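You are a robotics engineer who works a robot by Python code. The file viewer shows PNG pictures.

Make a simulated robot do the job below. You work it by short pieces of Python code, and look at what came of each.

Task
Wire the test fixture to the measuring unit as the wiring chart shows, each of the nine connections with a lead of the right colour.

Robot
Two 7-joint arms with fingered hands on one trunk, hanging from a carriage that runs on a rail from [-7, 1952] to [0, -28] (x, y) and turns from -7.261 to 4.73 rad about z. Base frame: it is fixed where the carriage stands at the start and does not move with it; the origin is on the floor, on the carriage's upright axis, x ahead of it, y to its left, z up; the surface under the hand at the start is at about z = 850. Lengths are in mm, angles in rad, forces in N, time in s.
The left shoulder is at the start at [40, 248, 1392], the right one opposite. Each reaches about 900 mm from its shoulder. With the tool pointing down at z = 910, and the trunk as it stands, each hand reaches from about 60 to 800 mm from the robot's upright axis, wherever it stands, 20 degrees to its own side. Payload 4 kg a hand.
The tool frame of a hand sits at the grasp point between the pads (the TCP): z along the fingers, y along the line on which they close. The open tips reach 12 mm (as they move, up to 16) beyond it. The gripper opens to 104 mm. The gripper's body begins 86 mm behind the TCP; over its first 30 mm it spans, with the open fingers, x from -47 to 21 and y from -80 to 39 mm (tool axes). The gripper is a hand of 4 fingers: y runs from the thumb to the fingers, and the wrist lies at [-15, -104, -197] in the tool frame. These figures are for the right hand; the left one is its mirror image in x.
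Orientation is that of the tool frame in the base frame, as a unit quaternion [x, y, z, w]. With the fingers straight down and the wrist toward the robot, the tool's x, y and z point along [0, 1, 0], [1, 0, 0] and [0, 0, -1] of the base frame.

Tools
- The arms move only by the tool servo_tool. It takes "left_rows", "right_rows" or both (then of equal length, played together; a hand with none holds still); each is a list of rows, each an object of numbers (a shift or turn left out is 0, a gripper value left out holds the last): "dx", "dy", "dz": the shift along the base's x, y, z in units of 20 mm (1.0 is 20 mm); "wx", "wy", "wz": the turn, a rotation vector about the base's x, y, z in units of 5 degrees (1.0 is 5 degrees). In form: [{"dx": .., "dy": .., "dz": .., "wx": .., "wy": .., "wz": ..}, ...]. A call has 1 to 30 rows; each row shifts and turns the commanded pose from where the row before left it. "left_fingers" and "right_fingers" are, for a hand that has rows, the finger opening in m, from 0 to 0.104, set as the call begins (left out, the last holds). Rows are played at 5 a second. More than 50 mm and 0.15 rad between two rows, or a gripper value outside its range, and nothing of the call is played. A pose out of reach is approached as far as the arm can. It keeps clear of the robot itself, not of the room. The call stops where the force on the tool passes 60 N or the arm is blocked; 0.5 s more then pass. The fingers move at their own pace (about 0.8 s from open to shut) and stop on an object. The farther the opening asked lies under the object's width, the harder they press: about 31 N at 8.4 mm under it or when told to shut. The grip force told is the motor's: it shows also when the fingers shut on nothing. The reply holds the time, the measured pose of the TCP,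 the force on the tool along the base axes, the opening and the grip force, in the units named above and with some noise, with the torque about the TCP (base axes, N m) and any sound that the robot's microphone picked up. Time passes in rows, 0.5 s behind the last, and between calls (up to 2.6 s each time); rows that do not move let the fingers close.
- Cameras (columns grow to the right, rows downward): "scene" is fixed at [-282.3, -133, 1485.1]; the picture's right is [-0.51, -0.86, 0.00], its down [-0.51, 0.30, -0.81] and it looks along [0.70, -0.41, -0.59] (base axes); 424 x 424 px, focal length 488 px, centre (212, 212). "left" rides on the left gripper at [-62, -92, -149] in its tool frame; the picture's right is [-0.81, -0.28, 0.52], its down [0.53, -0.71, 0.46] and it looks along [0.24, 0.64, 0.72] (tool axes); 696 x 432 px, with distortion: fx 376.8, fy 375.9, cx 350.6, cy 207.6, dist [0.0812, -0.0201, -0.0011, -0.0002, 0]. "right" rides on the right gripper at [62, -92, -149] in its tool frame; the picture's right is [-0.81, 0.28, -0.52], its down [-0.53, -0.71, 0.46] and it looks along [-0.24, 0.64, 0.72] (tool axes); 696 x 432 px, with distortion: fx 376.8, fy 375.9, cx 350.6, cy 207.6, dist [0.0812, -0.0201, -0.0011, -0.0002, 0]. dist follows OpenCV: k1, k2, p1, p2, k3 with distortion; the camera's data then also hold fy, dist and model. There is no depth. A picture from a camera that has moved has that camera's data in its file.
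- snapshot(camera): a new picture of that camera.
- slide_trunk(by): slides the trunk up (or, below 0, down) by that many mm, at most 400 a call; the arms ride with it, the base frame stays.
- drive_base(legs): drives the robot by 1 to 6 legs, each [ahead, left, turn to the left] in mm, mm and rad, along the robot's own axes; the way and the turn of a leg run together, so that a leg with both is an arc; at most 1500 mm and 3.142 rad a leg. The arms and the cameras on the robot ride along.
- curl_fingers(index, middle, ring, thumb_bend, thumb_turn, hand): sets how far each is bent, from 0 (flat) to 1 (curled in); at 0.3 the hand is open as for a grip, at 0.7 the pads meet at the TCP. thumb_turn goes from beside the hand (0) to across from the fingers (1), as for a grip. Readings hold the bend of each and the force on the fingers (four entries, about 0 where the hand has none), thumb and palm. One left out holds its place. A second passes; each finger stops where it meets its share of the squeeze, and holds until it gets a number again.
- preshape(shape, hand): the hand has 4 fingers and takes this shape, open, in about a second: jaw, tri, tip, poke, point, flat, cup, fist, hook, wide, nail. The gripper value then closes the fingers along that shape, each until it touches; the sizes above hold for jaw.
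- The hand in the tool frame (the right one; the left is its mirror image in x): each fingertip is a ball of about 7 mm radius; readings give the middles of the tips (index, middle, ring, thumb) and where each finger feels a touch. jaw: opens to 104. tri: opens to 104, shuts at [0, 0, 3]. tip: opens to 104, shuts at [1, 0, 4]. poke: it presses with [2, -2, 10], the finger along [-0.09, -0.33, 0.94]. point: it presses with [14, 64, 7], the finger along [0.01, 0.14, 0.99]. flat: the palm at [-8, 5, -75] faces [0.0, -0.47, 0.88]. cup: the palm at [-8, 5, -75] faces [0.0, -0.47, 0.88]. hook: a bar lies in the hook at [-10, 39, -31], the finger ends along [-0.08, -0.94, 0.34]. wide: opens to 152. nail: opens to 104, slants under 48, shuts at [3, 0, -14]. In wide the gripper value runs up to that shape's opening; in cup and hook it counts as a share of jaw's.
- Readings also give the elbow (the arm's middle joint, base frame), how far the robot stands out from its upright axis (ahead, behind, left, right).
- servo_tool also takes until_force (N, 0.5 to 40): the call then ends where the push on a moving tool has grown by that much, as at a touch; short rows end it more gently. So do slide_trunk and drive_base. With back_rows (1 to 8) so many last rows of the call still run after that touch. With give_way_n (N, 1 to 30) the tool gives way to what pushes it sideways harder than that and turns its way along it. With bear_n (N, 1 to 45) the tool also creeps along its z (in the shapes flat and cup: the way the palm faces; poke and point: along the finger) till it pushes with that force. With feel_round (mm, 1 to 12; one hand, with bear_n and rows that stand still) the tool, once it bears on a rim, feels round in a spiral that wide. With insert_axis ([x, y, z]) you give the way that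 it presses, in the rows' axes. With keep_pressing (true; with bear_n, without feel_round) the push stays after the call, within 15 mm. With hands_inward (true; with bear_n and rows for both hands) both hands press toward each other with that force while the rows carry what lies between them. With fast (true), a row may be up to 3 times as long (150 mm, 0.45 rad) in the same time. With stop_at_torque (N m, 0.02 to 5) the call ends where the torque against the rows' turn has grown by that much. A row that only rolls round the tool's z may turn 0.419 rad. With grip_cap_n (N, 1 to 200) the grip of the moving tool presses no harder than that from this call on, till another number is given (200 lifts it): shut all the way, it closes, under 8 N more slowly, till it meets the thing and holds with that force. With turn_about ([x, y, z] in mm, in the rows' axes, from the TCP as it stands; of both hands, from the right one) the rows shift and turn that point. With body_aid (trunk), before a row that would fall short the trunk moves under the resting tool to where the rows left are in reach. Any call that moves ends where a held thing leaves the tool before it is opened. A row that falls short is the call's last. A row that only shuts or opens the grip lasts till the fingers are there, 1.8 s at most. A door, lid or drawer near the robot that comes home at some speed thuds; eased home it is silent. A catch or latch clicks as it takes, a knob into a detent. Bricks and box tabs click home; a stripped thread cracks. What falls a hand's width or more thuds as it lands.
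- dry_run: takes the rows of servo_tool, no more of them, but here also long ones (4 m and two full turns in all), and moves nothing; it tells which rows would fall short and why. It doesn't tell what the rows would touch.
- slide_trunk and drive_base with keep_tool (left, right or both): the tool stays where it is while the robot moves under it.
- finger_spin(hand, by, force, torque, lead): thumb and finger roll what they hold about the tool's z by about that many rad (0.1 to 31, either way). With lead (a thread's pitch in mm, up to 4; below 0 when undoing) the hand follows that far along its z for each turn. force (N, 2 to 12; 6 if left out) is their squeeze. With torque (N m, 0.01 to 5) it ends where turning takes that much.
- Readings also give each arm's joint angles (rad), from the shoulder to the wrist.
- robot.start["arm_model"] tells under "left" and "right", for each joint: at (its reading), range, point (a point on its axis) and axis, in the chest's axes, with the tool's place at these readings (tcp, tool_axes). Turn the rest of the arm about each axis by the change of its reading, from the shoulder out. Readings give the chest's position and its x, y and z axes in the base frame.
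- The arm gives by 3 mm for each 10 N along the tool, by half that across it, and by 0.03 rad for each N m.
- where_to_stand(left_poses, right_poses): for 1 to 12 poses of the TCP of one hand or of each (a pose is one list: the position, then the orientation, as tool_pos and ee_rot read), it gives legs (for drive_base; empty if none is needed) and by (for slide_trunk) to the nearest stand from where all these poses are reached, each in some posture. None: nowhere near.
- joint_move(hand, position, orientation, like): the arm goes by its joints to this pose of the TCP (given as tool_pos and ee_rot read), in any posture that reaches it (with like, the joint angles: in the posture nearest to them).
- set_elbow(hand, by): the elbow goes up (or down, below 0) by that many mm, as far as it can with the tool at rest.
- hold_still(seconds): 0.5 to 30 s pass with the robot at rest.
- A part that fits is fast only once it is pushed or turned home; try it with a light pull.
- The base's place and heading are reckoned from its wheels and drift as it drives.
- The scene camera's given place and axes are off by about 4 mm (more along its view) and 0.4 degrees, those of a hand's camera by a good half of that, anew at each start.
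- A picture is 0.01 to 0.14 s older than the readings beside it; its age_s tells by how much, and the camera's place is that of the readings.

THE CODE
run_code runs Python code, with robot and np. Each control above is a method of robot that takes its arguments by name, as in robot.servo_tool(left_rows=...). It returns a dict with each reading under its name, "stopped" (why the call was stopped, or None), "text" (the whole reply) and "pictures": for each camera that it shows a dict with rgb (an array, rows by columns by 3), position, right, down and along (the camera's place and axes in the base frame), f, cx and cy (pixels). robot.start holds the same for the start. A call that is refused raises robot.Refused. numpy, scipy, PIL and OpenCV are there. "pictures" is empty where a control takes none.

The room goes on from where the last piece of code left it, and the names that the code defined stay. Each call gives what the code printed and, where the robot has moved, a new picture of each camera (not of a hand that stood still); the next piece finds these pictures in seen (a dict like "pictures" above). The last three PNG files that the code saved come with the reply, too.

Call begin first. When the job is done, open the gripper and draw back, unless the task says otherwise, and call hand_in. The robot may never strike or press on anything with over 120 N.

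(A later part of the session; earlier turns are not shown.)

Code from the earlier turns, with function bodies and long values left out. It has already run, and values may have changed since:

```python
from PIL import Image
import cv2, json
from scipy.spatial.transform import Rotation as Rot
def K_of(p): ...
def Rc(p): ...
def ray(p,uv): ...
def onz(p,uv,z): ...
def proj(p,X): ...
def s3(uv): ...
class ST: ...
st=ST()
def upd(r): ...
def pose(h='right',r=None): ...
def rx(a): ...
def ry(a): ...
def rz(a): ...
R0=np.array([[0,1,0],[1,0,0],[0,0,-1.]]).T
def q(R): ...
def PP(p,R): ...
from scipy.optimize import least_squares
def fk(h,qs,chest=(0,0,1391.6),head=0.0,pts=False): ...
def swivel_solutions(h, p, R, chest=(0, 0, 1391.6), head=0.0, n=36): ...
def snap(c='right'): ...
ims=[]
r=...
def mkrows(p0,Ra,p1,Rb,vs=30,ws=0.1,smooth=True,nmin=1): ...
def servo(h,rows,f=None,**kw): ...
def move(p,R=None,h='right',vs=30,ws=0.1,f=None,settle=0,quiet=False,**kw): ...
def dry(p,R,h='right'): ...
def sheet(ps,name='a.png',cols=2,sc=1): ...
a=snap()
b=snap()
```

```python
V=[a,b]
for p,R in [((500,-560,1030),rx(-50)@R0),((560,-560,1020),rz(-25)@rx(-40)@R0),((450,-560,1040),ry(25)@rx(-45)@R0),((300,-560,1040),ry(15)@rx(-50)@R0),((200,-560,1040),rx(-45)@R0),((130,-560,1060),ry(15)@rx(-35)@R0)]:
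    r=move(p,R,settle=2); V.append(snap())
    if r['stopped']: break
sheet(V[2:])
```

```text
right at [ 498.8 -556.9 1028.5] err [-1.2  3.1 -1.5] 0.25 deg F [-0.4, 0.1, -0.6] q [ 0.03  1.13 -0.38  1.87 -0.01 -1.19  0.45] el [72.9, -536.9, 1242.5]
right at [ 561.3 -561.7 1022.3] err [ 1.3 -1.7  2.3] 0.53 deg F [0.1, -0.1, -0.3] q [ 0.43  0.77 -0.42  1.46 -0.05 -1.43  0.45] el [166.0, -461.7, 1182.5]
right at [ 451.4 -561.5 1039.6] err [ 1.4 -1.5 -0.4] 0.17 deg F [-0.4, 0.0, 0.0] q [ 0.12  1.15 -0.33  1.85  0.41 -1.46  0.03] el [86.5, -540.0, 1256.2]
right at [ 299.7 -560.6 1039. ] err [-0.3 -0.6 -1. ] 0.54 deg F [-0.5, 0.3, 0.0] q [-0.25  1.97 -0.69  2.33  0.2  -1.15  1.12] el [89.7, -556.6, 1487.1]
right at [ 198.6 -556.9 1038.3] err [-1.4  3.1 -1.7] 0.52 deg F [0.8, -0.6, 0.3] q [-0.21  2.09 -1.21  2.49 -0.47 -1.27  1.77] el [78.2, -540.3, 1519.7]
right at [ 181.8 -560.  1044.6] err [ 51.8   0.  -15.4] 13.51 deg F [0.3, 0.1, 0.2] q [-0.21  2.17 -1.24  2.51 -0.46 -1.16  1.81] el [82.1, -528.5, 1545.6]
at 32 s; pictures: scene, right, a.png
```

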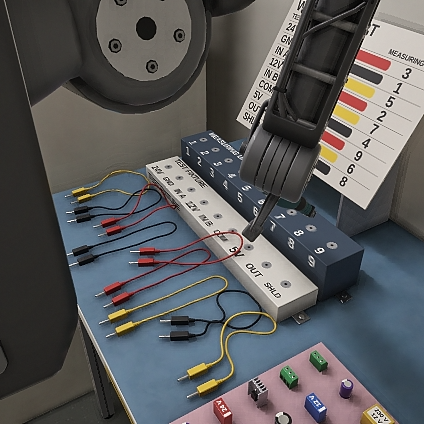

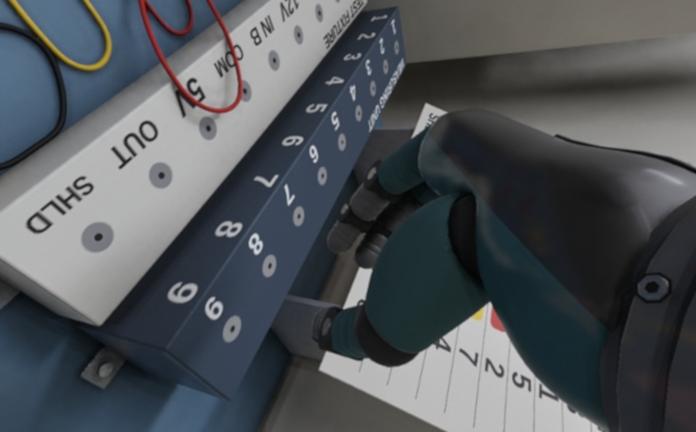

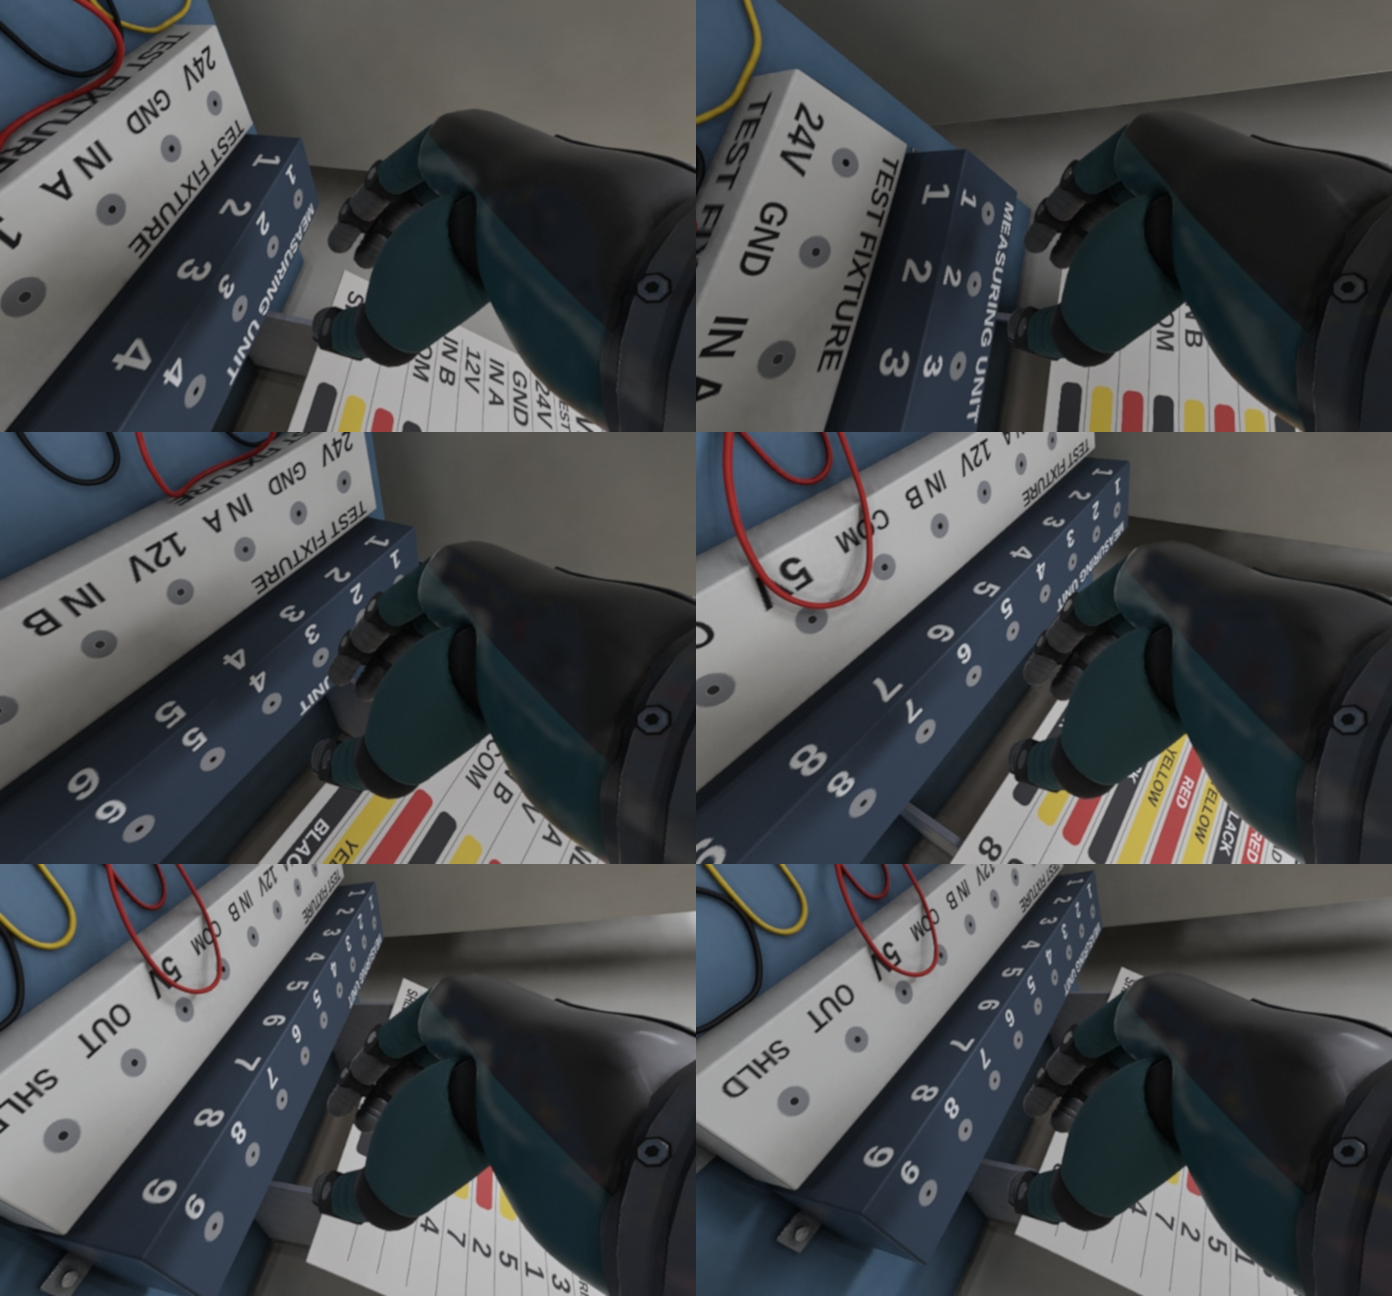

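```python
SF=np.array([[628.5-56.8*i,-546,888] for i in range(9)]); SU=np.array([[628.5-56.8*i,-646,928] for i in range(9)])
def ortho(p,c,hw,res=0.25,ax=((1,0,0),(0,-1,0)),hh=None):
    hh=hh or hw
    u=np.arange(-hw,hw+1e-6,res); v=np.arange(-hh,hh+1e-6,res); U,W=np.meshgrid(u,v)
    X=np.array(c)+U[...,None]*np.array(ax[0])+W[...,None]*np.array(ax[1])
    uv=fproj(p,X.reshape(-1,3)).reshape(U.shape+(2,)).astype(np.float32)
    return cv2.remap(p['rgb'],uv[...,0],uv[...,1],cv2.INTER_CUBIC),X
def fproj(p,X):
    K,d=K_of(p); c=(np.array(X,float).reshape(-1,3)-p['position'])@Rc(p)
    z=np.maximum(c[:,2],1e-3); x=c[:,0]/z; y=c[:,1]/z; r2=x*x+y*y; bad=r2>1.9; r2=np.minimum(r2,1.9)
    k=1+d[0]*r2+d[1]*r2*r2
    xd=x*k+2*d[2]*x*y+d[3]*(r2+2*x*x); yd=y*k+d[2]*(r2+2*y*y)+2*d[3]*x*y
    o=np.c_[K[0,0]*xd+K[0,2],K[1,1]*yd+K[1,2]]; o[bad]=-1000
    return o
rows=[]
for p in V:
    t=[ortho(p,s,20,0.5)[0] for s in np.r_[SF,SU]]
    rows.append(np.hstack(t))
Image.fromarray(np.vstack(rows)).save('a.png')
```

```text
at 32 s; pictures: a.png
```

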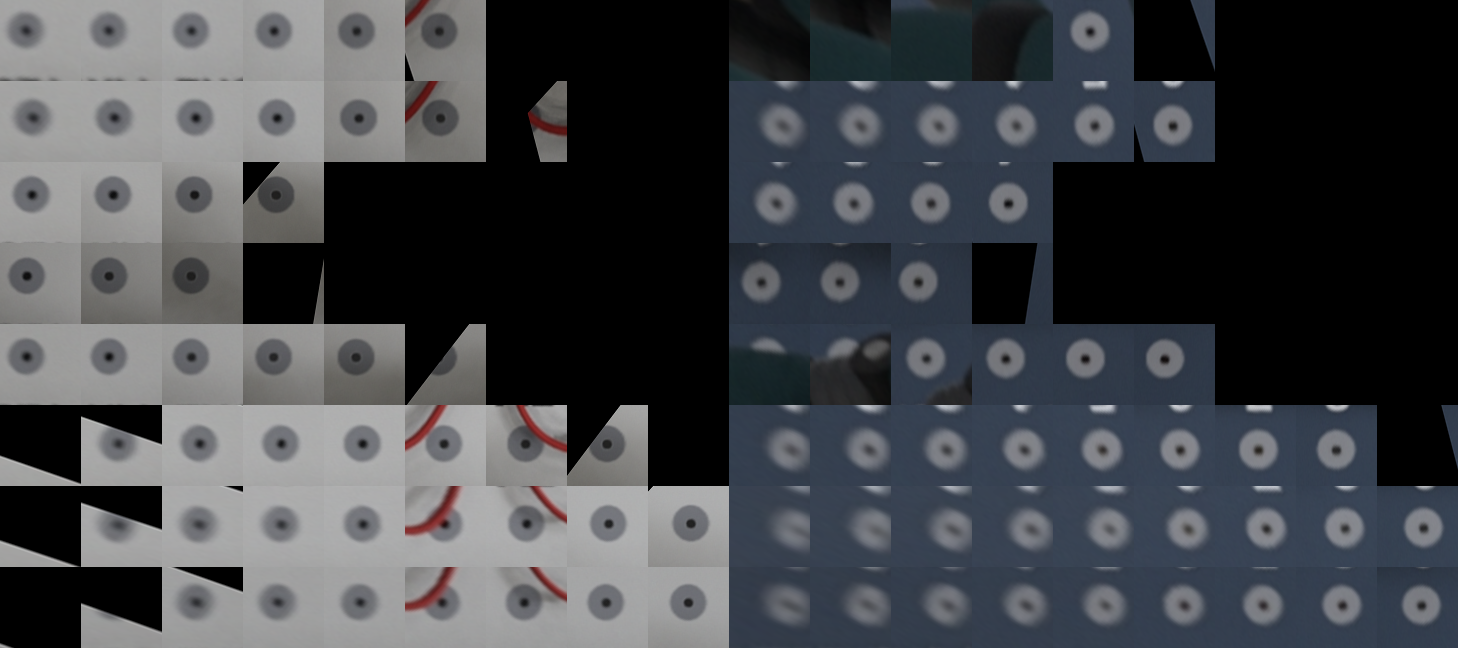

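```python
def sock_template(kind,res=0.25,hw=12):
    u=np.arange(-hw,hw+1e-6,res); U,W=np.meshgrid(u,u); r=np.hypot(U,W)
    bg,ring=(160,105) if kind=='F' else (62,130)
    T=np.where(r<9.1,ring,bg).astype(np.float32); T[r<2.2]=30
    return cv2.GaussianBlur(T,(0,0),0.7/res)
def find_sock(p,s,kind,search=12,res=0.25):
    im,X=ortho(p,s,12+search,res)
    g=im.astype(np.float32).mean(2)
    m=cv2.matchTemplate(g,sock_template(kind,res),cv2.TM_CCOEFF_NORMED)
    j,i=np.unravel_index(np.argmax(m),m.shape); sc=m[j,i]
    if i in (0,m.shape[1]-1) or j in (0,m.shape[0]-1): return None,0,None
    di=0.5*(m[j,i-1]-m[j,i+1])/(m[j,i-1]-2*m[j,i]+m[j,i+1]); dj=0.5*(m[j-1,i]-m[j+1,i])/(m[j-1,i]-2*m[j,i]+m[j+1,i])
    P=np.array(s)+np.array([(i+di)*res-search,-((j+dj)*res-search),0])
    return fproj(p,P)[0],sc,P
obs=[]
for vi,p in enumerate(V):
    for k,s in enumerate(np.r_[SF,SU]):
        uv,sc,P=find_sock(p,s,'F' if k<9 else 'U')
        if sc>0.9 and np.linalg.norm(s-p['position'])<380: obs.append((vi,k,uv,sc))
print(len(obs))
def corr(p,c):
    R=Rc(p); U,_,Vt=np.linalg.svd(R); R=U@Vt
    o=dict(p); R2=R@Rot.from_rotvec(c[3:6]/1000).as_matrix()
    o['position']=np.array(p['position'])+R@c[:3]; o['right'],o['down'],o['along']=R2.T
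    return o
def socks(x):
    a=x[6]/1000; b=x[7]/1000; pitch=x[8]; i=(4-np.arange(9))*pitch
    F=np.c_[x[9]+i*np.cos(a),x[10]+i*np.sin(a),x[11]+i*b]
    U=np.c_[x[12]+i*np.cos(a),x[13]+i*np.sin(a),x[14]+i*b]
    return np.r_[F,U]
def resid(x,w=1):
    S=socks(x); C=[corr(p,x[:6]) for p in V]
    e=np.array([fproj(C[vi],S[k])[0]-uv for vi,k,uv,sc in obs]).ravel()/0.5
    return np.r_[e,w*x[:3]/2.5,w*x[3:6]/4.5]
x0=np.r_[np.zeros(6),0,0,56.5,400,-543,888,400,-643,925]
s=least_squares(resid,x0); print(s.x); e=resid(s.x)[:-6].reshape(-1,2)*0.5; print('rms',e.std(0))
print('sd',np.sqrt(np.diag(np.linalg.inv(s.jac.T@s.jac))))
for vi in range(len(V)):
    ii=[i for i,o in enumerate(obs) if o[0]==vi]; print(vi,len(ii),e[ii].mean(0),e[ii].std(0))
for p in V:
    print(p['tR'].T@(p['position']-p['tp']), (p['tR'].T@Rc(p)).ravel()*1000,p['age_s'])
```

```text
46
[   0.62    1.56   -2.95    7.68    1.14   -2.79    7.28   -0.23   55.94  396.25 -540.27  891.74  397.3  -635.38  936.21]
rms [0.86 0.41]
sd [0.66 0.61 0.45 1.69 1.94 1.51 1.01 1.15 0.04 0.35 0.41 0.46 0.31 0.45 0.32]
0 2 [0.32 0.19] [0.03 0.06]
1 6 [-0.42 -0.83] [0.05 0.19]
2 7 [0.38 0.31] [0.17 0.28]
3 6 [-0.17  0.11] [0.28 0.24]
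4 8 [0.51 0.19] [0.13 0.15]
5 6 [-1.69 -0.22] [0.31 0.1 ]
6 6 [-0.05  0.21] [0.44 0.22]
7 5 [ 1.37 -0.04] [0.25 0.16]
[  61.94  -91.52 -148.84] [-809.2  -534.49 -244.19  276.2  -712.64  644.82 -518.64  454.38  724.31] 0.029
[  61.58  -92.59 -149.25] [-811.04 -532.11 -243.19  273.76 -712.57  645.95 -516.97  457.36  723.57] 0.046
[  61.49  -91.14 -148.98] [-810.82 -531.7  -244.97  272.78 -713.32  645.62 -517.91  456.68  723.33] 0.039
[  62.61  -91.64 -148.63] [-810.14 -532.2  -245.61  274.96 -715.13  642.58 -517.61  453.16  725.79] 0.032
[  62.52  -91.99 -148.72] [-810.45 -533.72 -241.19  277.38 -712.56  644.44 -515.82  455.41  725.58] 0.024
[  60.26  -91.55 -149.38] [-808.72 -535.86 -242.55  278.86 -712.31  644.01 -517.91  453.18  725.52] 0.049
[  61.15  -90.58 -148.29] [-809.99 -531.7  -247.38  273.17 -715.37  643.21 -518.94  453.42  724.63] 0.043
[  62.1   -91.83 -148.57] [-811.92 -530.61 -243.46  274.13 -714.68  643.46 -515.39  455.8   725.66] 0.04
at 32 s; pictures: none, as the robot has not moved
```

```python
def hold(t=0.5): return upd(robot.hold_still(seconds=t))
r=hold(); print(r['clock'],r['right_tool_pos'],r['right_ee_rot'])
r=move((300,-540,1040),rx(-45)@R0)
for i in range(6):
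    p=snap(); uv,sc,P=find_sock(corr(p,s.x[:6]),socks(s.x)[4],'F')
    print(r['clock'],r['right_tool_pos'],r['right_ee_rot'],r['chest position'],r['robot x, y, heading'],p['position'],p['tR'].T@(p['position']-p['tp']),uv,P)
    r=hold()
```

```text
32.4 [182.1, -560.1, 1044.6] [0.649, 0.667, -0.28, 0.235]
right at [ 301.2 -538.1 1040.2] err [1.2 1.9 0.2] 0.41 deg F [0.5, -0.7, 0.1] q [-0.16  1.95 -0.87  2.4  -0.12 -1.21  1.46] el [72.9, -557.3, 1486.8]
33.9 [301.2, -538.1, 1040.2] [0.656, 0.651, -0.27, 0.271] [0.2, 0.1, 1393.6] [-1.0, 2.1, -0.003] [ 210.  -389.1 1102.6] [  60.66  -91.84 -149.32] [200.98 156.94] [ 396.45 -540.25  891.74]
34.4 [300.7, -537.4, 1038.9] [0.656, 0.651, -0.27, 0.271] [0.2, 0.2, 1393.6] [-1.0, 2.1, -0.003] [ 210.2 -389.8 1102. ] [  59.18  -91.13 -148.83] [201.99 157.08] [ 397.05 -540.88  891.74]
34.9 [300.6, -537.4, 1038.9] [0.656, 0.651, -0.27, 0.271] [0.2, 0.2, 1393.6] [-1.0, 2.1, -0.003] [ 210.1 -389.8 1102. ] [  59.18  -91.13 -148.83] [202.   157.05] [ 396.97 -540.87  891.74]
35.4 [300.6, -537.5, 1038.9] [0.656, 0.651, -0.27, 0.271] [0.2, 0.2, 1393.6] [-1.0, 2.1, -0.003] [ 210.1 -389.8 1102. ] [  59.25  -91.13 -148.9 ] [201.91 157.05] [ 396.91 -540.81  891.74]
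36.0 [300.6, -537.5, 1038.9] [0.656, 0.651, -0.27, 0.271] [0.2, 0.2, 1393.6] [-1.0, 2.1, -0.003] [ 210.2 -389.8 1102. ] [  59.25  -91.03 -148.9 ] [201.91 157.06] [ 397.01 -540.83  891.74]
36.5 [300.6, -537.4, 1038.9] [0.656, 0.651, -0.27, 0.271] [0.2, 0.2, 1393.6] [-1.0, 2.1, -0.003] [ 210.1 -389.8 1102. ] [  59.18  -91.13 -148.83] [201.96 157.08] [ 396.94 -540.85  891.74]
at 37 s; pictures: scene, right
```

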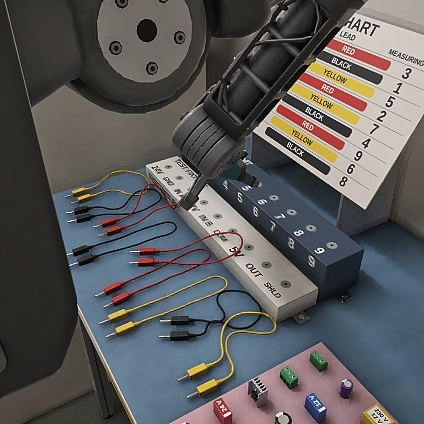

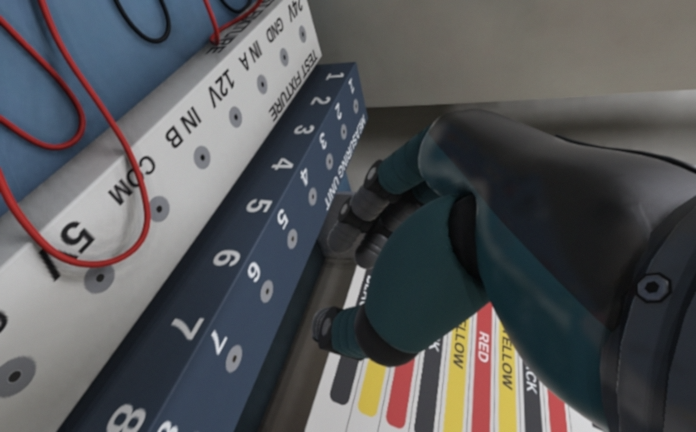

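```python
V.append(p)
Mc=np.array([[-810.6,-532.4,-243.6],[274.8,-713.6,644.4],[-517.0,455.3,724.8]])/1000; U_,_,Vt_=np.linalg.svd(Mc); Mc=U_@Vt_
Pc=np.array([62,-92,-149.])
def fromtool(p,mix=False):
    o=dict(p); R=Rc(p) if mix else p['tR']@Mc
    tR=R@Mc.T
    o['position']=p['tp']+tR@Pc; o['right'],o['down'],o['along']=R.T; return o
S=socks(s.x); obs=[]
for vi,p in enumerate(V):
    for k in range(18):
        uv,sc,P=find_sock(corr(p,s.x[:6]),S[k],'F' if k<9 else 'U',search=5)
        if sc>0.85 and np.linalg.norm(S[k]-p['position'])<380: obs.append((vi,k,uv,sc))
print(len(obs))
Vk=list(V)
for name,VV in (('cam',Vk),('tool',[fromtool(p) for p in Vk]),('mix',[fromtool(p,True) for p in Vk])):
    V=VV; s2=least_squares(resid,x0); e=resid(s2.x)[:-6].reshape(-1,2)*0.5; print(name,s2.x,'rms',e.std(0))
    print(np.array([e[[i for i,o in enumerate(obs) if o[0]==vi]].mean(0) for vi in range(len(V))]).T)
V=Vk
```

```text
57
cam [   1.11    1.17   -3.29    6.97   -0.21   -2.89    7.04   -0.51   55.96  396.3  -540.01  891.84  397.27 -634.99  936.49] rms [0.84 0.41]
[[ 0.25 -0.29  0.52 -0.19  0.46 -1.53  0.08  1.38 -0.77]
 [ 0.11 -0.93  0.27  0.15  0.17 -0.18  0.07 -0.06  0.24]]
tool [  -2.33   -2.71    2.11   -5.3     8.8    -9.14    3.12    1.51   55.85  399.16 -544.03  887.85  399.59 -638.56  933.53] rms [0.94 0.55]
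[[ 1.34 -1.57  1.1  -0.64 -0.23 -0.36  0.98 -0.81  0.65]
 [ 0.16 -0.79  0.57 -0.13 -0.32  0.01  0.32 -0.49  0.93]]
mix [  -1.46   -1.39    0.76   -2.42    6.84   -6.11    4.25    1.97   55.86  398.3  -543.23  888.73  398.69 -637.88  934.18] rms [0.83 0.51]
[[ 0.99 -1.42  0.98 -0.61 -0.29 -0.14  0.6  -0.64  1.02]
 [-0.09 -0.32  0.64 -0.26 -0.34 -0.2   0.04 -0.23  1.06]]
at 37 s; pictures: none, as the robot has not moved
```

```python
st.cal={'right':np.array([1.0,1.0,-2.5,5.5,0.5,-2.9]),'left':np.zeros(6),'scene':np.zeros(6)}
def cc(p): return corr(p,st.cal[p['cam']])
def look(c='right',t=0.8):
    hold(t); return snap(c)
W=[]
for p,R in [((330,-480,1020),ry(20)@rx(-10)@R0),((470,-470,1010),ry(25)@rx(-10)@R0),((600,-470,1010),ry(25)@rx(-10)@R0),((640,-420,960),ry(15)@R0)]:
    r=move(p,R); W.append(look())
    if r['stopped']: break
sheet(W)
```

```text
right at [ 330.8 -481.9 1021.3] err [ 0.8 -1.9  1.3] 0.32 deg F [-0.5, 0.3, 0.3] q [-0.38  2.18 -0.5   2.17  0.95 -0.41  1.06] el [126.5, -522.5, 1548.3]
right at [ 469.1 -470.8 1009.7] err [-0.9 -0.8 -0.3] 0.34 deg F [-0.3, 0.4, -1.0] q [-0.92  2.31  0.1   1.7   1.71 -0.52  0.51] el [233.3, -488.1, 1501.7]
right at [ 571.4 -469.8 1010.5] err [-28.6   0.2   0.5] 0.35 deg F [0.5, -0.6, 0.5] q [-1.17  2.56  0.17  1.27  2.3  -0.55  0.08] el [302.5, -422.4, 1473.2]
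right at [ 573.5 -468.1 1010. ] err [-66.5 -48.1  50. ] 13.69 deg F [-0.1, -0.2, -0.5] q [-1.16  2.55  0.17  1.28  2.3  -0.53  0.09] el [301.3, -423.9, 1476.0]
at 46 s; pictures: scene, right, a.png
```

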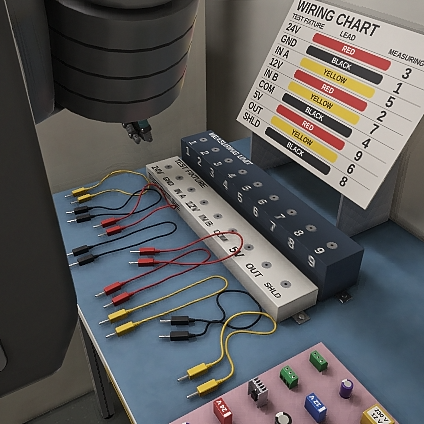

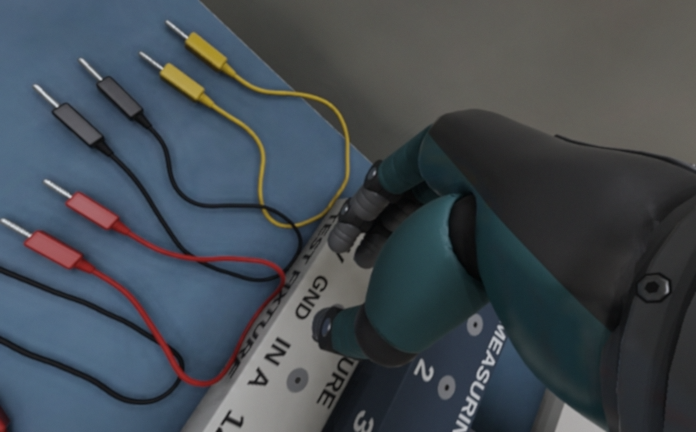

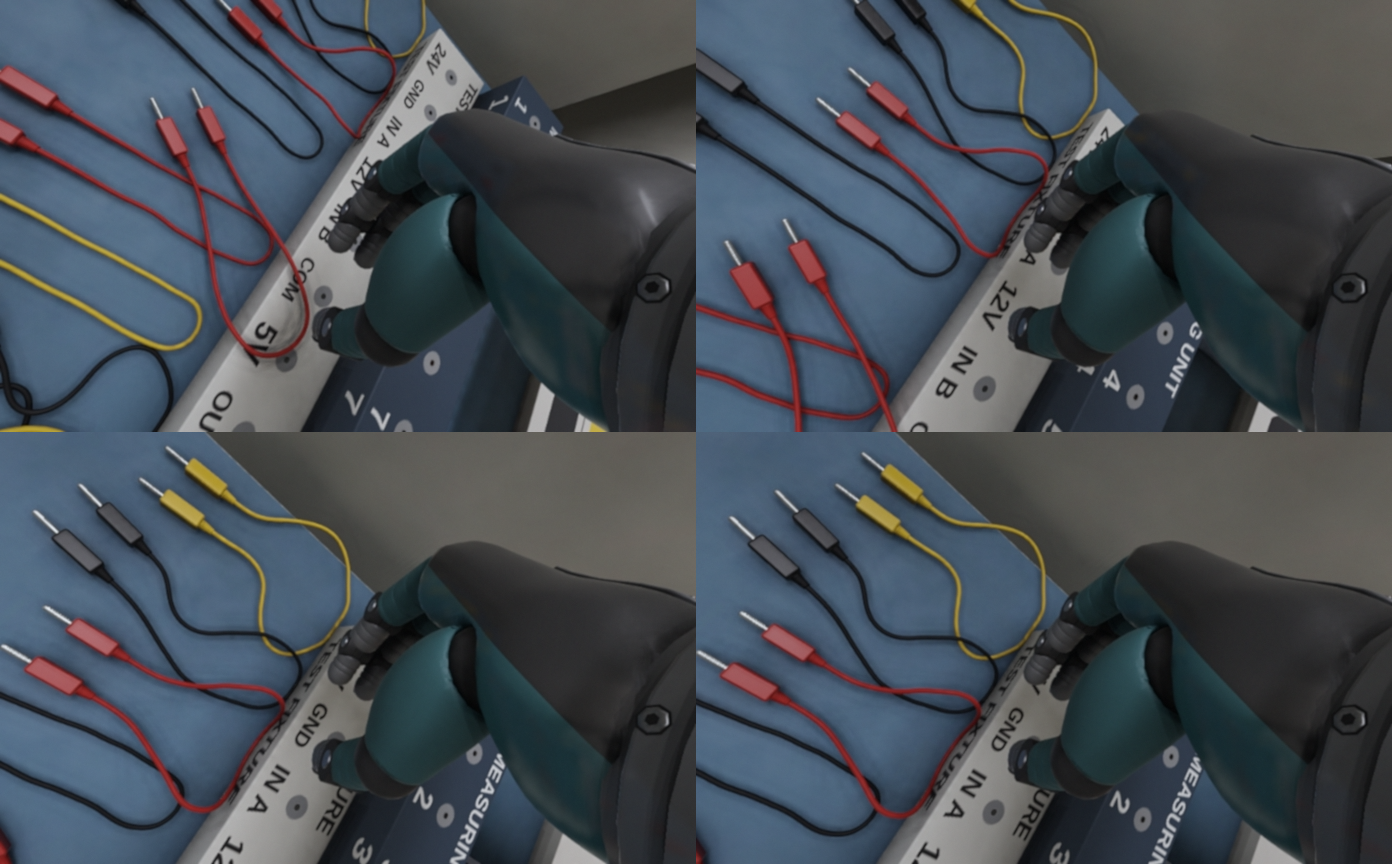

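```python
r=move((520,-470,1020),ry(15)@rx(-10)@R0)
r=upd(robot.set_elbow(hand='right',by=-220)); print(r['text'])
ims=[ortho(cc(p),(400,-410,862),330,0.5,ax=((-1,0,0),(0,1,0)),hh=170)[0] for p in (W[0],W[2])]
sheet(ims,cols=1)
```

```text
right at [ 518.6 -469.3 1020.2] err [-1.4  0.7  0.2] 0.26 deg F [-0.3, 0.5, 0.8] q [-0.92  2.57 -0.09  1.68  1.76 -0.16  0.69] el [276.4, -425.8, 1531.0]
clock: 48.9
left_tool_pos: [457.2, -61.6, 1173.9]
left_ee_rot: [0.707, 0.708, 0.0, 0.001]
left_wrist_force: [0.2, 0.7, -0.6]
left_ft_torque: [0.0, -0.01, -0.01]
left_opening: 103.4
left_finger_force: 0.1
left_shape: jaw
left_bend: [0.3, 0.3, 0.3, 0.3, 0.97]
left_finger forces: [0.0, 0.0, 0.0, 0.1, 0.0, 0.0]
left_fingertips: [[-5.5, 58.3, 2.7], [11.3, 58.9, 3.2], [27.9, 59.9, 0.2], [0.2, -58.9, 1.9]]
left_joint angles: [0.763, 0.042, -0.972, 1.957, 0.131, -1.986, 1.021]
left_elbow: [279.5, 238.4, 1172.8]
right_tool_pos: [518.6, -469.7, 1020.0]
right_ee_rot: [0.69, 0.707, -0.154, -0.03]
right_wrist_force: [0.6, 0.7, -0.6]
right_ft_torque: [-0.01, 0.06, -0.02]
right_opening: 28.9
right_finger_force: 0.1
right_shape: tri
right_bend: [0.59, 0.58, 0.95, 0.59, 1.0]
right_finger forces: [0.1, 0.1, 0.0, 0.0, 0.0, 0.1]
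right_fingertips: [[8.9, 20.2, 3.7], [-8.9, 22.6, 3.2], [-25.2, -6.8, -55.6], [0.0, -23.2, 2.6]]
right_joint angles: [-1.182, 1.986, 0.632, 1.669, 1.258, -0.723, 0.613]
right_elbow: [187.7, -539.5, 1428.2]
right hand out of reach, approached as far as the arm can: row 1
trunk travel left (down, up): [-514.0, 249.0]
robot x, y, heading: [-1.0, 2.1, -0.003]
stands out: [586.0, 94.0, 319.0, 613.0]
chest position: [0.0, -0.1, 1393.9]
chest axes: [[1.0, 0.0, 0.0], [0.0, 1.0, 0.0], [0.0, 0.0, 1.0]]
at 49 s; pictures: scene, right, a.png
```

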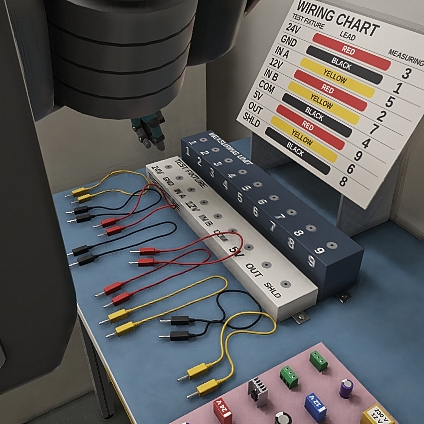

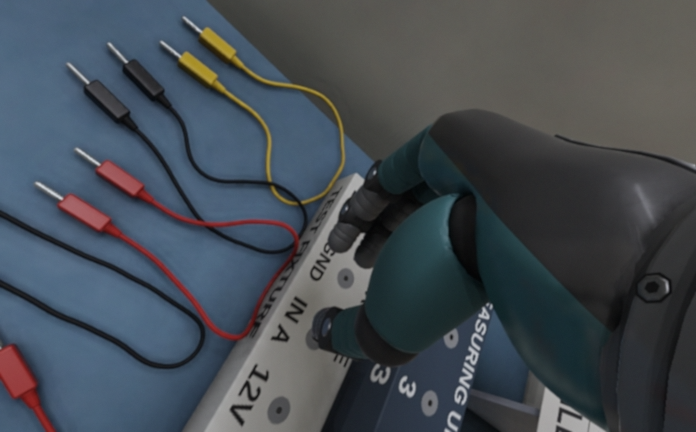

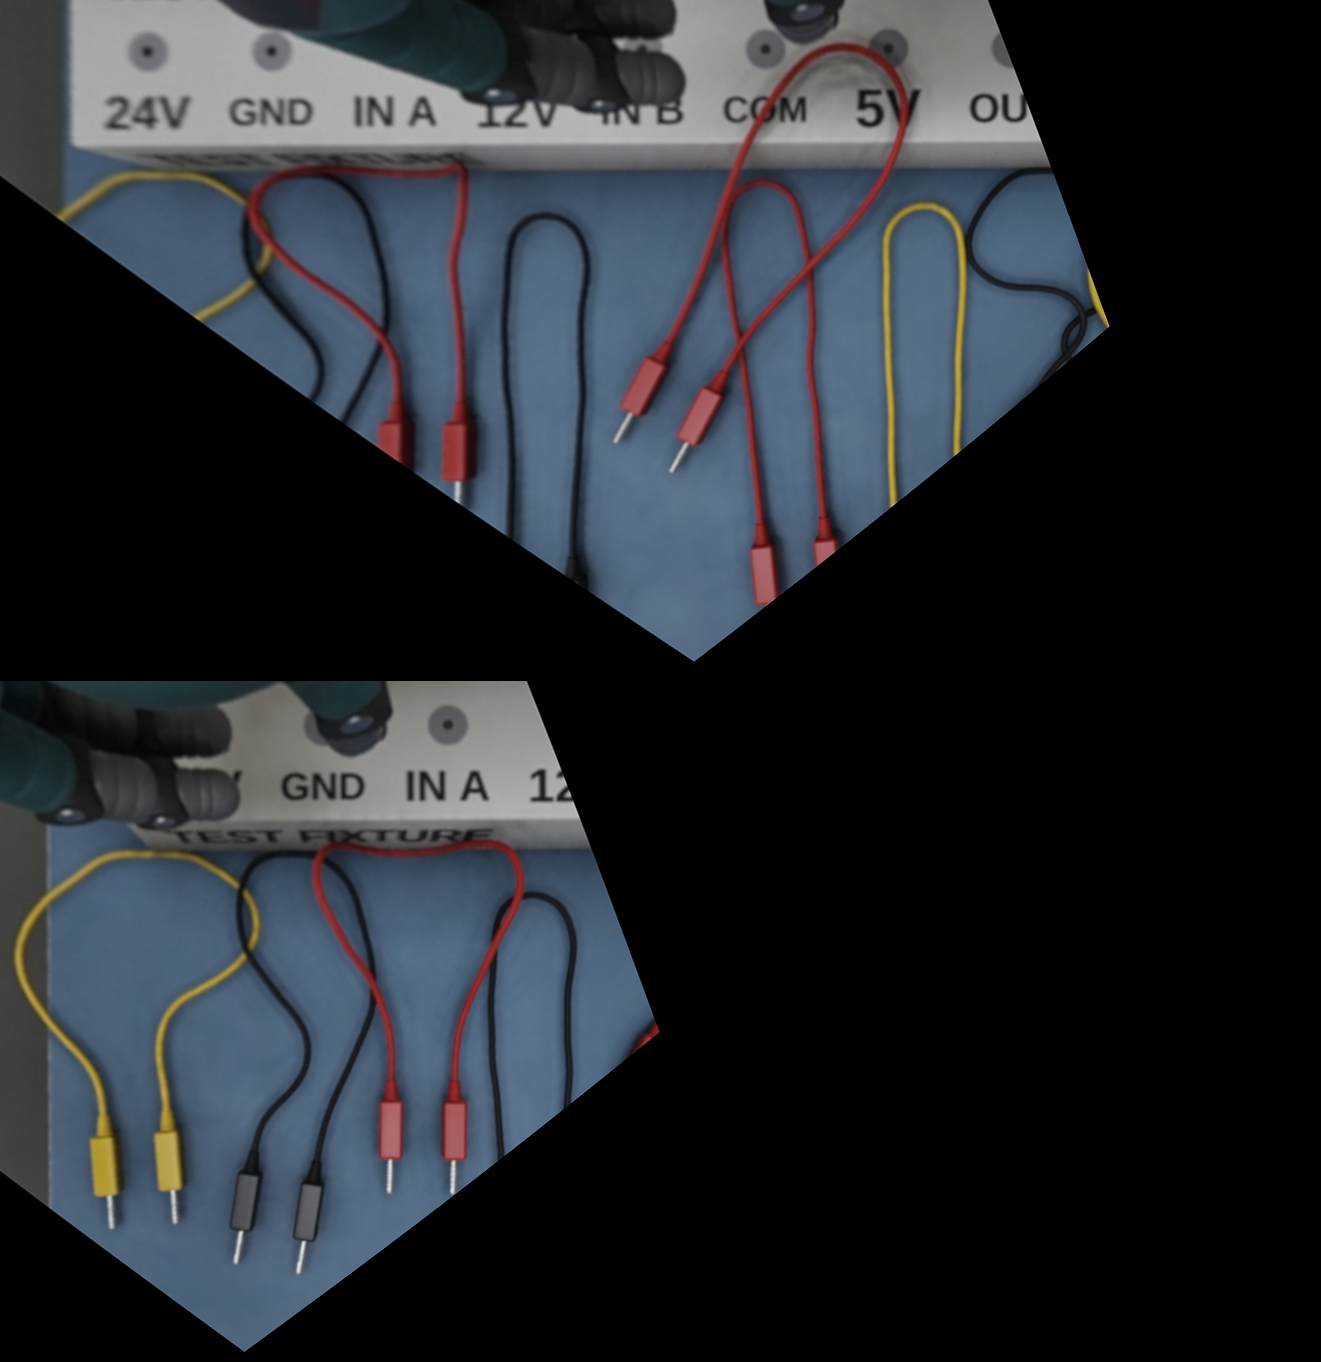

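```python
def lst(p,R,cz=1392,n=24):
    for m,qq,el in swivel_solutions('right',p,R,(0,0,cz),0,n=n):
        if qq[5]<0 and el[1]<-230: print('  %.2f'%m,qq,el.round())
for nm,p,R in [('here',(500,-430,1050),R0),('pick far',(650,-340,857),R0),('pick mid',(400,-340,857),R0),('pick near',(120,-340,857),R0),('ins far',(620,-635,950),rx(-85)@R0),('ins mid',(400,-540,907),rx(-85)@R0),('ins near',(175,-540,907),rx(-85)@R0)]:
    print(nm); lst(p,R)
```

```text
here
  0.44 [-0.67  2.12 -0.03  1.95  0.67 -0.3   1.49] [ 169. -525. 1505.]
  0.46 [-0.69  1.9   0.13  1.95  0.88 -0.45  1.08] [ 133. -554. 1455.]
  0.08 [-1.08  1.69  0.64  1.95  0.94 -0.62  0.83] [ 101. -568. 1397.]
  0.06 [ 2.07  1.45 -2.5   1.95  0.94 -0.62  0.83] [ 101. -568. 1397.]
  0.57 [ 0.13  1.42 -0.44  1.95  0.93 -0.79  0.64] [  76. -567. 1333.]
  0.57 [-0.09  1.2  -0.09  1.95  0.88 -0.95  0.47] [  59. -550. 1269.]
  0.57 [-0.1   0.97  0.06  1.95  0.8  -1.11  0.31] [  52. -518. 1209.]
  0.57 [-0.06  0.75  0.16  1.95  0.71 -1.25  0.15] [  56. -474. 1157.]
  0.57 [-0.    0.53  0.26  1.95  0.59 -1.38 -0.02] [  69. -420. 1117.]
  0.52 [ 0.07  0.32  0.37  1.95  0.46 -1.48 -0.2 ] [  91. -361. 1091.]
  0.45 [ 0.17  0.12  0.48  1.95  0.31 -1.56 -0.4 ] [ 120. -301. 1081.]
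  0.33 [ 0.28 -0.07  0.62  1.95  0.15 -1.61 -0.6 ] [ 155. -242. 1087.]
  0.01 [ 2.11 -0.04  2.55  1.95 -0.94 -0.75 -2.25] [ 332. -254. 1537.]
  0.22 [-0.7   2.34 -0.14  1.95  0.08 -0.22  2.25] [ 207. -483. 1543.]
pick far
  0.28 [ 1.33  0.61 -2.28  1.04  0.85 -0.25  1.32] [ 306. -416. 1306.]
  0.59 [ 1.19  0.68 -1.97  1.04  0.88 -0.35  1.04] [ 286. -431. 1280.]
  0.93 [ 1.02  0.71 -1.64  1.04  0.84 -0.44  0.83] [ 264. -438. 1251.]
  1.00 [ 0.84  0.7  -1.3   1.04  0.77 -0.54  0.65] [ 245. -435. 1220.]
  1.00 [ 0.68  0.64 -0.98  1.04  0.69 -0.62  0.48] [ 227. -423. 1190.]
  0.95 [ 0.56  0.55 -0.68  1.04  0.59 -0.69  0.31] [ 213. -402. 1163.]
  0.84 [ 0.48  0.44 -0.42  1.04  0.48 -0.76  0.15] [ 204. -375. 1140.]
  0.71 [ 0.44  0.31 -0.18  1.04  0.36 -0.81 -0.01] [ 200. -342. 1124.]
  0.58 [ 0.43  0.17  0.05  1.04  0.24 -0.85 -0.17] [ 201. -306. 1115.]
  0.44 [ 0.45  0.04  0.27  1.04  0.12 -0.87 -0.33] [ 208. -270. 1114.]
  0.32 [ 0.5  -0.08  0.49  1.04 -0.01 -0.87 -0.5 ] [ 220. -236. 1121.]
  0.00 [ 1.44  0.51 -2.56  1.04  0.64 -0.17  1.76] [ 325. -392. 1327.]
pick mid
  0.17 [ 1.35  1.15 -2.4   1.93 -0.12 -0.68  1.97] [ 184. -535. 1336.]
  0.59 [ 0.8   1.26 -1.74  1.93 -0.02 -0.67  1.64] [ 129. -548. 1298.]
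  0.59 [ 0.13  1.21 -0.98  1.93  0.08 -0.67  1.3 ] [  76. -543. 1257.]
  0.59 [-0.22  1.04 -0.52  1.93  0.17 -0.7   0.98] [  28. -521. 1214.]
  0.59 [-0.36  0.84 -0.26  1.93  0.25 -0.74  0.67] [ -11. -484. 1173.]
  0.59 [-0.41  0.62 -0.09  1.93  0.29 -0.8   0.39] [ -38. -434. 1136.]
  0.59 [-0.42  0.4   0.05  1.93  0.31 -0.86  0.12] [ -53. -375. 1106.]
  0.58 [-0.39  0.18  0.18  1.93  0.31 -0.92 -0.13] [ -53. -310. 1086.]
  0.36 [-0.33 -0.04  0.32  1.93  0.29 -0.99 -0.38] [ -39. -245. 1076.]
pick near
  0.02 [-1.13  1.39 -0.46  2.23 -0.93 -0.86  2.08] [ -13. -565. 1336.]
  0.19 [ 0.7   1.45 -2.38  2.23 -0.9  -1.04  2.25] [  62. -568. 1332.]
ins far
  0.51 [ 1.03  0.62 -2.05  0.7  -0.08 -1.11  0.98] [ 272. -416. 1236.]
  0.66 [ 0.92  0.65 -1.74  0.7  -0.29 -1.1   0.88] [ 257. -422. 1221.]
  0.66 [ 0.81  0.66 -1.42  0.7  -0.49 -1.06  0.79] [ 242. -422. 1204.]
  0.66 [ 0.7   0.63 -1.11  0.7  -0.7  -1.02  0.71] [ 229. -416. 1187.]
  0.66 [ 0.6   0.57 -0.82  0.7  -0.9  -0.95  0.64] [ 219. -406. 1170.]
  0.66 [ 0.54  0.5  -0.54  0.7  -1.12 -0.88  0.58] [ 212. -391. 1154.]
  0.66 [ 0.49  0.42 -0.27  0.7  -1.34 -0.8   0.54] [ 208. -372. 1142.]
  0.66 [ 0.48  0.33 -0.02  0.7  -1.58 -0.72  0.53] [ 209. -352. 1133.]
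  0.64 [ 0.49  0.23  0.22  0.7  -1.84 -0.63  0.55] [ 214. -330. 1129.]
  0.55 [ 0.52  0.15  0.46  0.7  -2.14 -0.55  0.61] [ 223. -309. 1129.]
  0.38 [ 0.57  0.07  0.7   0.7  -2.49 -0.49  0.73] [ 234. -290. 1134.]
  0.30 [ 0.81 -0.06  1.44  0.7   2.57 -0.48  1.27] [ 279. -258. 1170.]
  0.34 [ 0.9  -0.06  1.69  0.7   2.21 -0.54  1.4 ] [ 293. -258. 1187.]
  0.36 [ 0.99 -0.04  1.94  0.7   1.9  -0.61  1.47] [ 306. -264. 1205.]
  0.38 [ 1.07  0.    2.18  0.7   1.63 -0.7   1.5 ] [ 317. -274. 1222.]
  0.14 [ 1.14  0.06  2.43  0.7   1.39 -0.78  1.49] [ 324. -289. 1237.]
  0.22 [ 1.12  0.57 -2.35  0.7   0.12 -1.11  1.07] [ 287. -405. 1249.]
ins mid
  0.27 [ 0.76  0.96 -1.91  1.54 -0.35 -1.74  1.03] [ 177. -498. 1234.]
  0.35 [ 0.43  0.98 -1.45  1.54 -0.57 -1.66  0.87] [ 128. -502. 1207.]
  0.46 [ 0.12  0.92 -1.02  1.54 -0.77 -1.55  0.74] [  82. -491. 1179.]
  0.59 [-0.1   0.8  -0.67  1.54 -0.95 -1.42  0.62] [  41. -467. 1150.]
  0.74 [-0.23  0.63 -0.4   1.54 -1.13 -1.27  0.53] [   8. -431. 1124.]
  0.86 [-0.29  0.45 -0.19  1.54 -1.3  -1.1   0.46] [ -15. -385. 1102.]
  0.67 [-0.31  0.27 -0.    1.54 -1.47 -0.93  0.43] [ -26. -334. 1084.]
  0.48 [-0.29  0.08  0.18  1.54 -1.67 -0.76  0.43] [ -24. -279. 1074.]
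  0.23 [ 1.03  0.87 -2.3   1.54 -0.13 -1.78  1.2 ] [ 224. -481. 1257.]
ins near
  0.04 [ 2.93  2.    1.91  1.82 -0.83 -1.91  1.08] [  16. -532. 1233.]
  0.10 [-0.21  1.15 -1.24  1.82 -0.83 -1.91  1.08] [  16. -532. 1233.]
  0.17 [ 2.55  2.11  2.4   1.82 -1.03 -1.75  0.96] [ -45. -515. 1226.]
  0.26 [-0.6   1.03 -0.74  1.82 -1.03 -1.75  0.96] [ -45. -515. 1226.]
  0.36 [-0.79  0.85 -0.43  1.82 -1.21 -1.57  0.87] [-100. -483. 1215.]
  0.27 [-0.89  0.65 -0.21  1.82 -1.37 -1.38  0.81] [-145. -438. 1202.]
  0.23 [-0.92  0.43 -0.05  1.82 -1.54 -1.18  0.79] [-176. -383. 1189.]
  0.24 [-0.91  0.22  0.1   1.82 -1.71 -0.98  0.8 ] [-191. -322. 1175.]
  0.28 [-0.87  0.01  0.25  1.82 -1.92 -0.79  0.86] [-190. -259. 1161.]
at 49 s; pictures: none, as the robot has not moved
```

```python
L0=robot.start['pictures']['left']
print('wall/floor',onz(L0,[(440,348),(580,280)],0)); print('table corner',onz(L0,[(517,148)],850))
qa=np.array(st.r['right_joint angles']); qb=np.array([-0.1,0.97,0.06,1.95,0.8,-1.11,0.31])
for t in np.linspace(0,1,6):
    p,R,P=fk('right',qa+(qb-qa)*t,pts=True); print(p.round(),P[3].round(),P[5].round())
r=upd(robot.joint_move(hand='right',position=[500,-430,1060],orientation=q(R0),like=qb.tolist()))
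print(r['right_tool_pos'],r['right_joint angles'],r['right_elbow'])
```

```text
wall/floor [[ 778.58  202.33    0.  ]
 [ 776.96 -285.78    0.  ]]
table corner [[ 706.45 -226.13  850.  ]]
[ 519. -470. 1016.] [ 186. -538. 1425.] [ 469. -450. 1233.]
[ 492. -537. 1046.] [ 124. -562. 1417.] [ 434. -502. 1259.]
[ 465. -564. 1053.] [  71. -573. 1383.] [ 400. -528. 1264.]
[ 454. -552. 1046.] [  38. -568. 1330.] [ 380. -526. 1255.]
[ 467. -505. 1039.] [  31. -550. 1268.] [ 379. -497. 1245.]
[ 501. -430. 1051.] [  52. -517. 1208.] [ 395. -445. 1248.]
[500.9, -428.5, 1060.3] [-0.089, 0.977, 0.066, 1.958, 0.813, -1.134, 0.314] [52.9, -517.2, 1209.9]
at 52 s; pictures: scene, right
```

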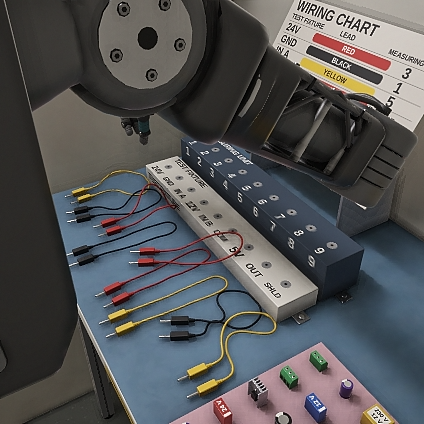

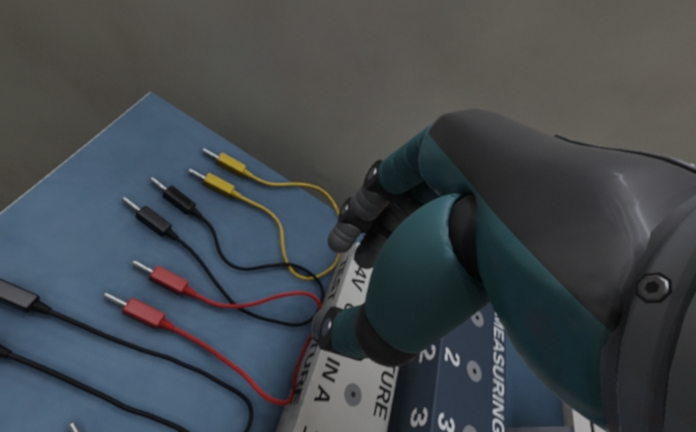

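```python
Ml=np.diag([-1,1,1])@Mc@np.diag([-1,1,1]); Pl=np.array([-62,-92,-149.])
print(pose('left')[1].T@Rc(L0),Ml)
def hand_pts(h,p,R):
    P=np.array([[0,0,10],[0,55,-40],[-30,55,-40],[0,-55,-40],[-47,40,-90],[-47,-80,-116],[21,-80,-116],[21,40,-90],[62,-92,-149],[-15,-104,-197]],float)
    if h=='left': P[:,0]*=-1
    return p+P@R.T
def left_view(target,campos,px=(500,200),cz=None,n=24):
    cz=cz or st.r['chest position'][2]
    d=np.array(target,float)-campos; d/=np.linalg.norm(d)
    v=np.array([(px[0]-350.6)/376.8,(px[1]-207.6)/376,1]); v/=np.linalg.norm(v); v=Ml@v
    Rb=Rot.align_vectors([d],[v])[0].as_matrix(); out=[]
    for ph in np.linspace(0,2*np.pi,n,endpoint=False):
        R=Rot.from_rotvec(d*ph).as_matrix()@Rb; p=campos-R@Pl
        ss=[s for s in swivel_solutions('left',p,R,(0,0,cz),0,n=18) if s[2][2]<cz-30]
        if ss:
            b=max(ss,key=lambda s:s[0]); out.append((b[0],p,R,b[1],b[2]))
    return out
for o in left_view((500,-430,1090),np.array([520,-170,1080.])):
    H=hand_pts('left',o[1],o[2]); print('%.2f'%o[0],o[1].round(),o[3],o[4].round(),H.min(0).round(),H.max(0).round())
```

```text
[[-0.81  0.53  0.24]
 [-0.28 -0.71  0.64]
 [ 0.52  0.45  0.72]] [[-0.81  0.53  0.24]
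 [-0.27 -0.71  0.64]
 [ 0.52  0.46  0.72]]
0.08 [ 542. -339. 1154.] [ 1.12 -0.32 -1.58  0.49  0.12  0.95 -0.01] [ 309.  118. 1263.] [ 464. -348. 1080.] [ 579. -116. 1228.]
0.19 [ 524. -337. 1161.] [ 1.12 -0.21 -1.58  0.72  0.1   0.85 -0.27] [ 320.  150. 1256.] [ 444. -346. 1080.] [ 553. -114. 1220.]
0.25 [ 504. -336. 1163.] [ 1.11 -0.15 -1.59  0.87  0.07  0.78 -0.53] [ 323.  170. 1250.] [ 428. -345. 1080.] [ 536. -113. 1202.]
0.29 [ 485. -334. 1159.] [ 1.09 -0.11 -1.61  0.96  0.03  0.72 -0.78] [ 322.  182. 1244.] [ 401. -343. 1080.] [ 520. -112. 1190.]
0.31 [ 467. -333. 1151.] [ 1.07 -0.09 -1.62  1.02 -0.01  0.68 -1.04] [ 320.  189. 1236.] [ 381. -342. 1080.] [ 520. -111. 1180.]
0.32 [ 451. -333. 1138.] [ 1.04 -0.08 -1.64  1.04 -0.04  0.65 -1.3 ] [ 316.  192. 1228.] [ 370. -341. 1061.] [ 520. -110. 1164.]
0.32 [ 440. -332. 1122.] [ 1.01 -0.09 -1.65  1.02 -0.07  0.63 -1.57] [ 310.  190. 1219.] [ 368. -341. 1037.] [ 520. -110. 1142.]
0.30 [ 433. -332. 1103.] [ 0.98 -0.11 -1.66  0.97 -0.08  0.62 -1.84] [ 303.  183. 1212.] [ 376. -341. 1017.] [ 520. -111. 1125.]
0.26 [ 431. -333. 1083.] [ 0.95 -0.14 -1.67  0.88 -0.08  0.64 -2.13] [ 296.  172. 1205.] [ 394. -341. 1000.] [ 520. -112. 1108.]
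0.20 [ 434. -334. 1064.] [ 0.92 -0.2  -1.67  0.75 -0.08  0.68 -2.42] [ 287.  154. 1201.] [ 409. -342.  973.] [ 520. -113. 1088.]
0.10 [ 443. -335. 1046.] [ 0.9  -0.3  -1.66  0.53 -0.06  0.76 -2.71] [ 274.  124. 1202.] [ 419. -344.  953.] [ 520. -114. 1080.]
at 52 s; pictures: none, as the robot has not moved
```

```python
upd(robot.preshape(shape='fist',hand='left'))
upd(robot.preshape(shape='tip',hand='right')); servo('right',[{}]*3,0.012)
oo=left_view((500,-430,1085),np.array([520,-150,1070.]))
o=min(oo,key=lambda o:abs(o[1][2]-1095)); print(o[0],o[1],o[3])
qa=np.array(st.r['left_joint angles'])
for t in np.linspace(0,1,6):
    p,R,P=fk('left',qa+(o[3]-qa)*t,pts=True); H=hand_pts('left',p,R); print(p.round(),P[3].round(),H.min(0).round(),H.max(0).round())
r=upd(robot.joint_move(hand='left',position=o[1].tolist(),orientation=q(o[2]),like=o[3].tolist()))
print(r['left_tool_pos'],r['left_joint angles'],r['left_elbow'])
l1=look('left')
```

```text
0.3502582200068414 [ 434.03 -312.51 1096.62] [ 0.97 -0.05 -1.67  1.02 -0.04  0.63 -1.88]
[ 456.  -61. 1172.] [ 278.  236. 1170.] [ 352. -123. 1162.] [ 511.  -14. 1369.]
[ 506. -141. 1144.] [ 284.  228. 1177.] [ 350. -194. 1134.] [ 550.  -69. 1312.]
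[ 540. -217. 1126.] [ 290.  220. 1184.] [ 374. -271. 1119.] [ 548. -114. 1249.]
[ 543. -283. 1117.] [ 295.  213. 1192.] [ 402. -326. 1098.] [ 552. -124. 1196.]
[ 503. -323. 1110.] [ 300.  207. 1199.] [ 399. -337. 1046.] [ 510. -116. 1158.]
[ 434. -313. 1096.] [ 304.  201. 1207.] [ 376. -321. 1009.] [ 520.  -91. 1117.]
[434.3, -312.3, 1095.9] [0.944, -0.051, -1.635, 1.014, -0.099, 0.635, -1.855] [301.9, 200.7, 1200.7]
at 62 s; pictures: scene, right, left
```

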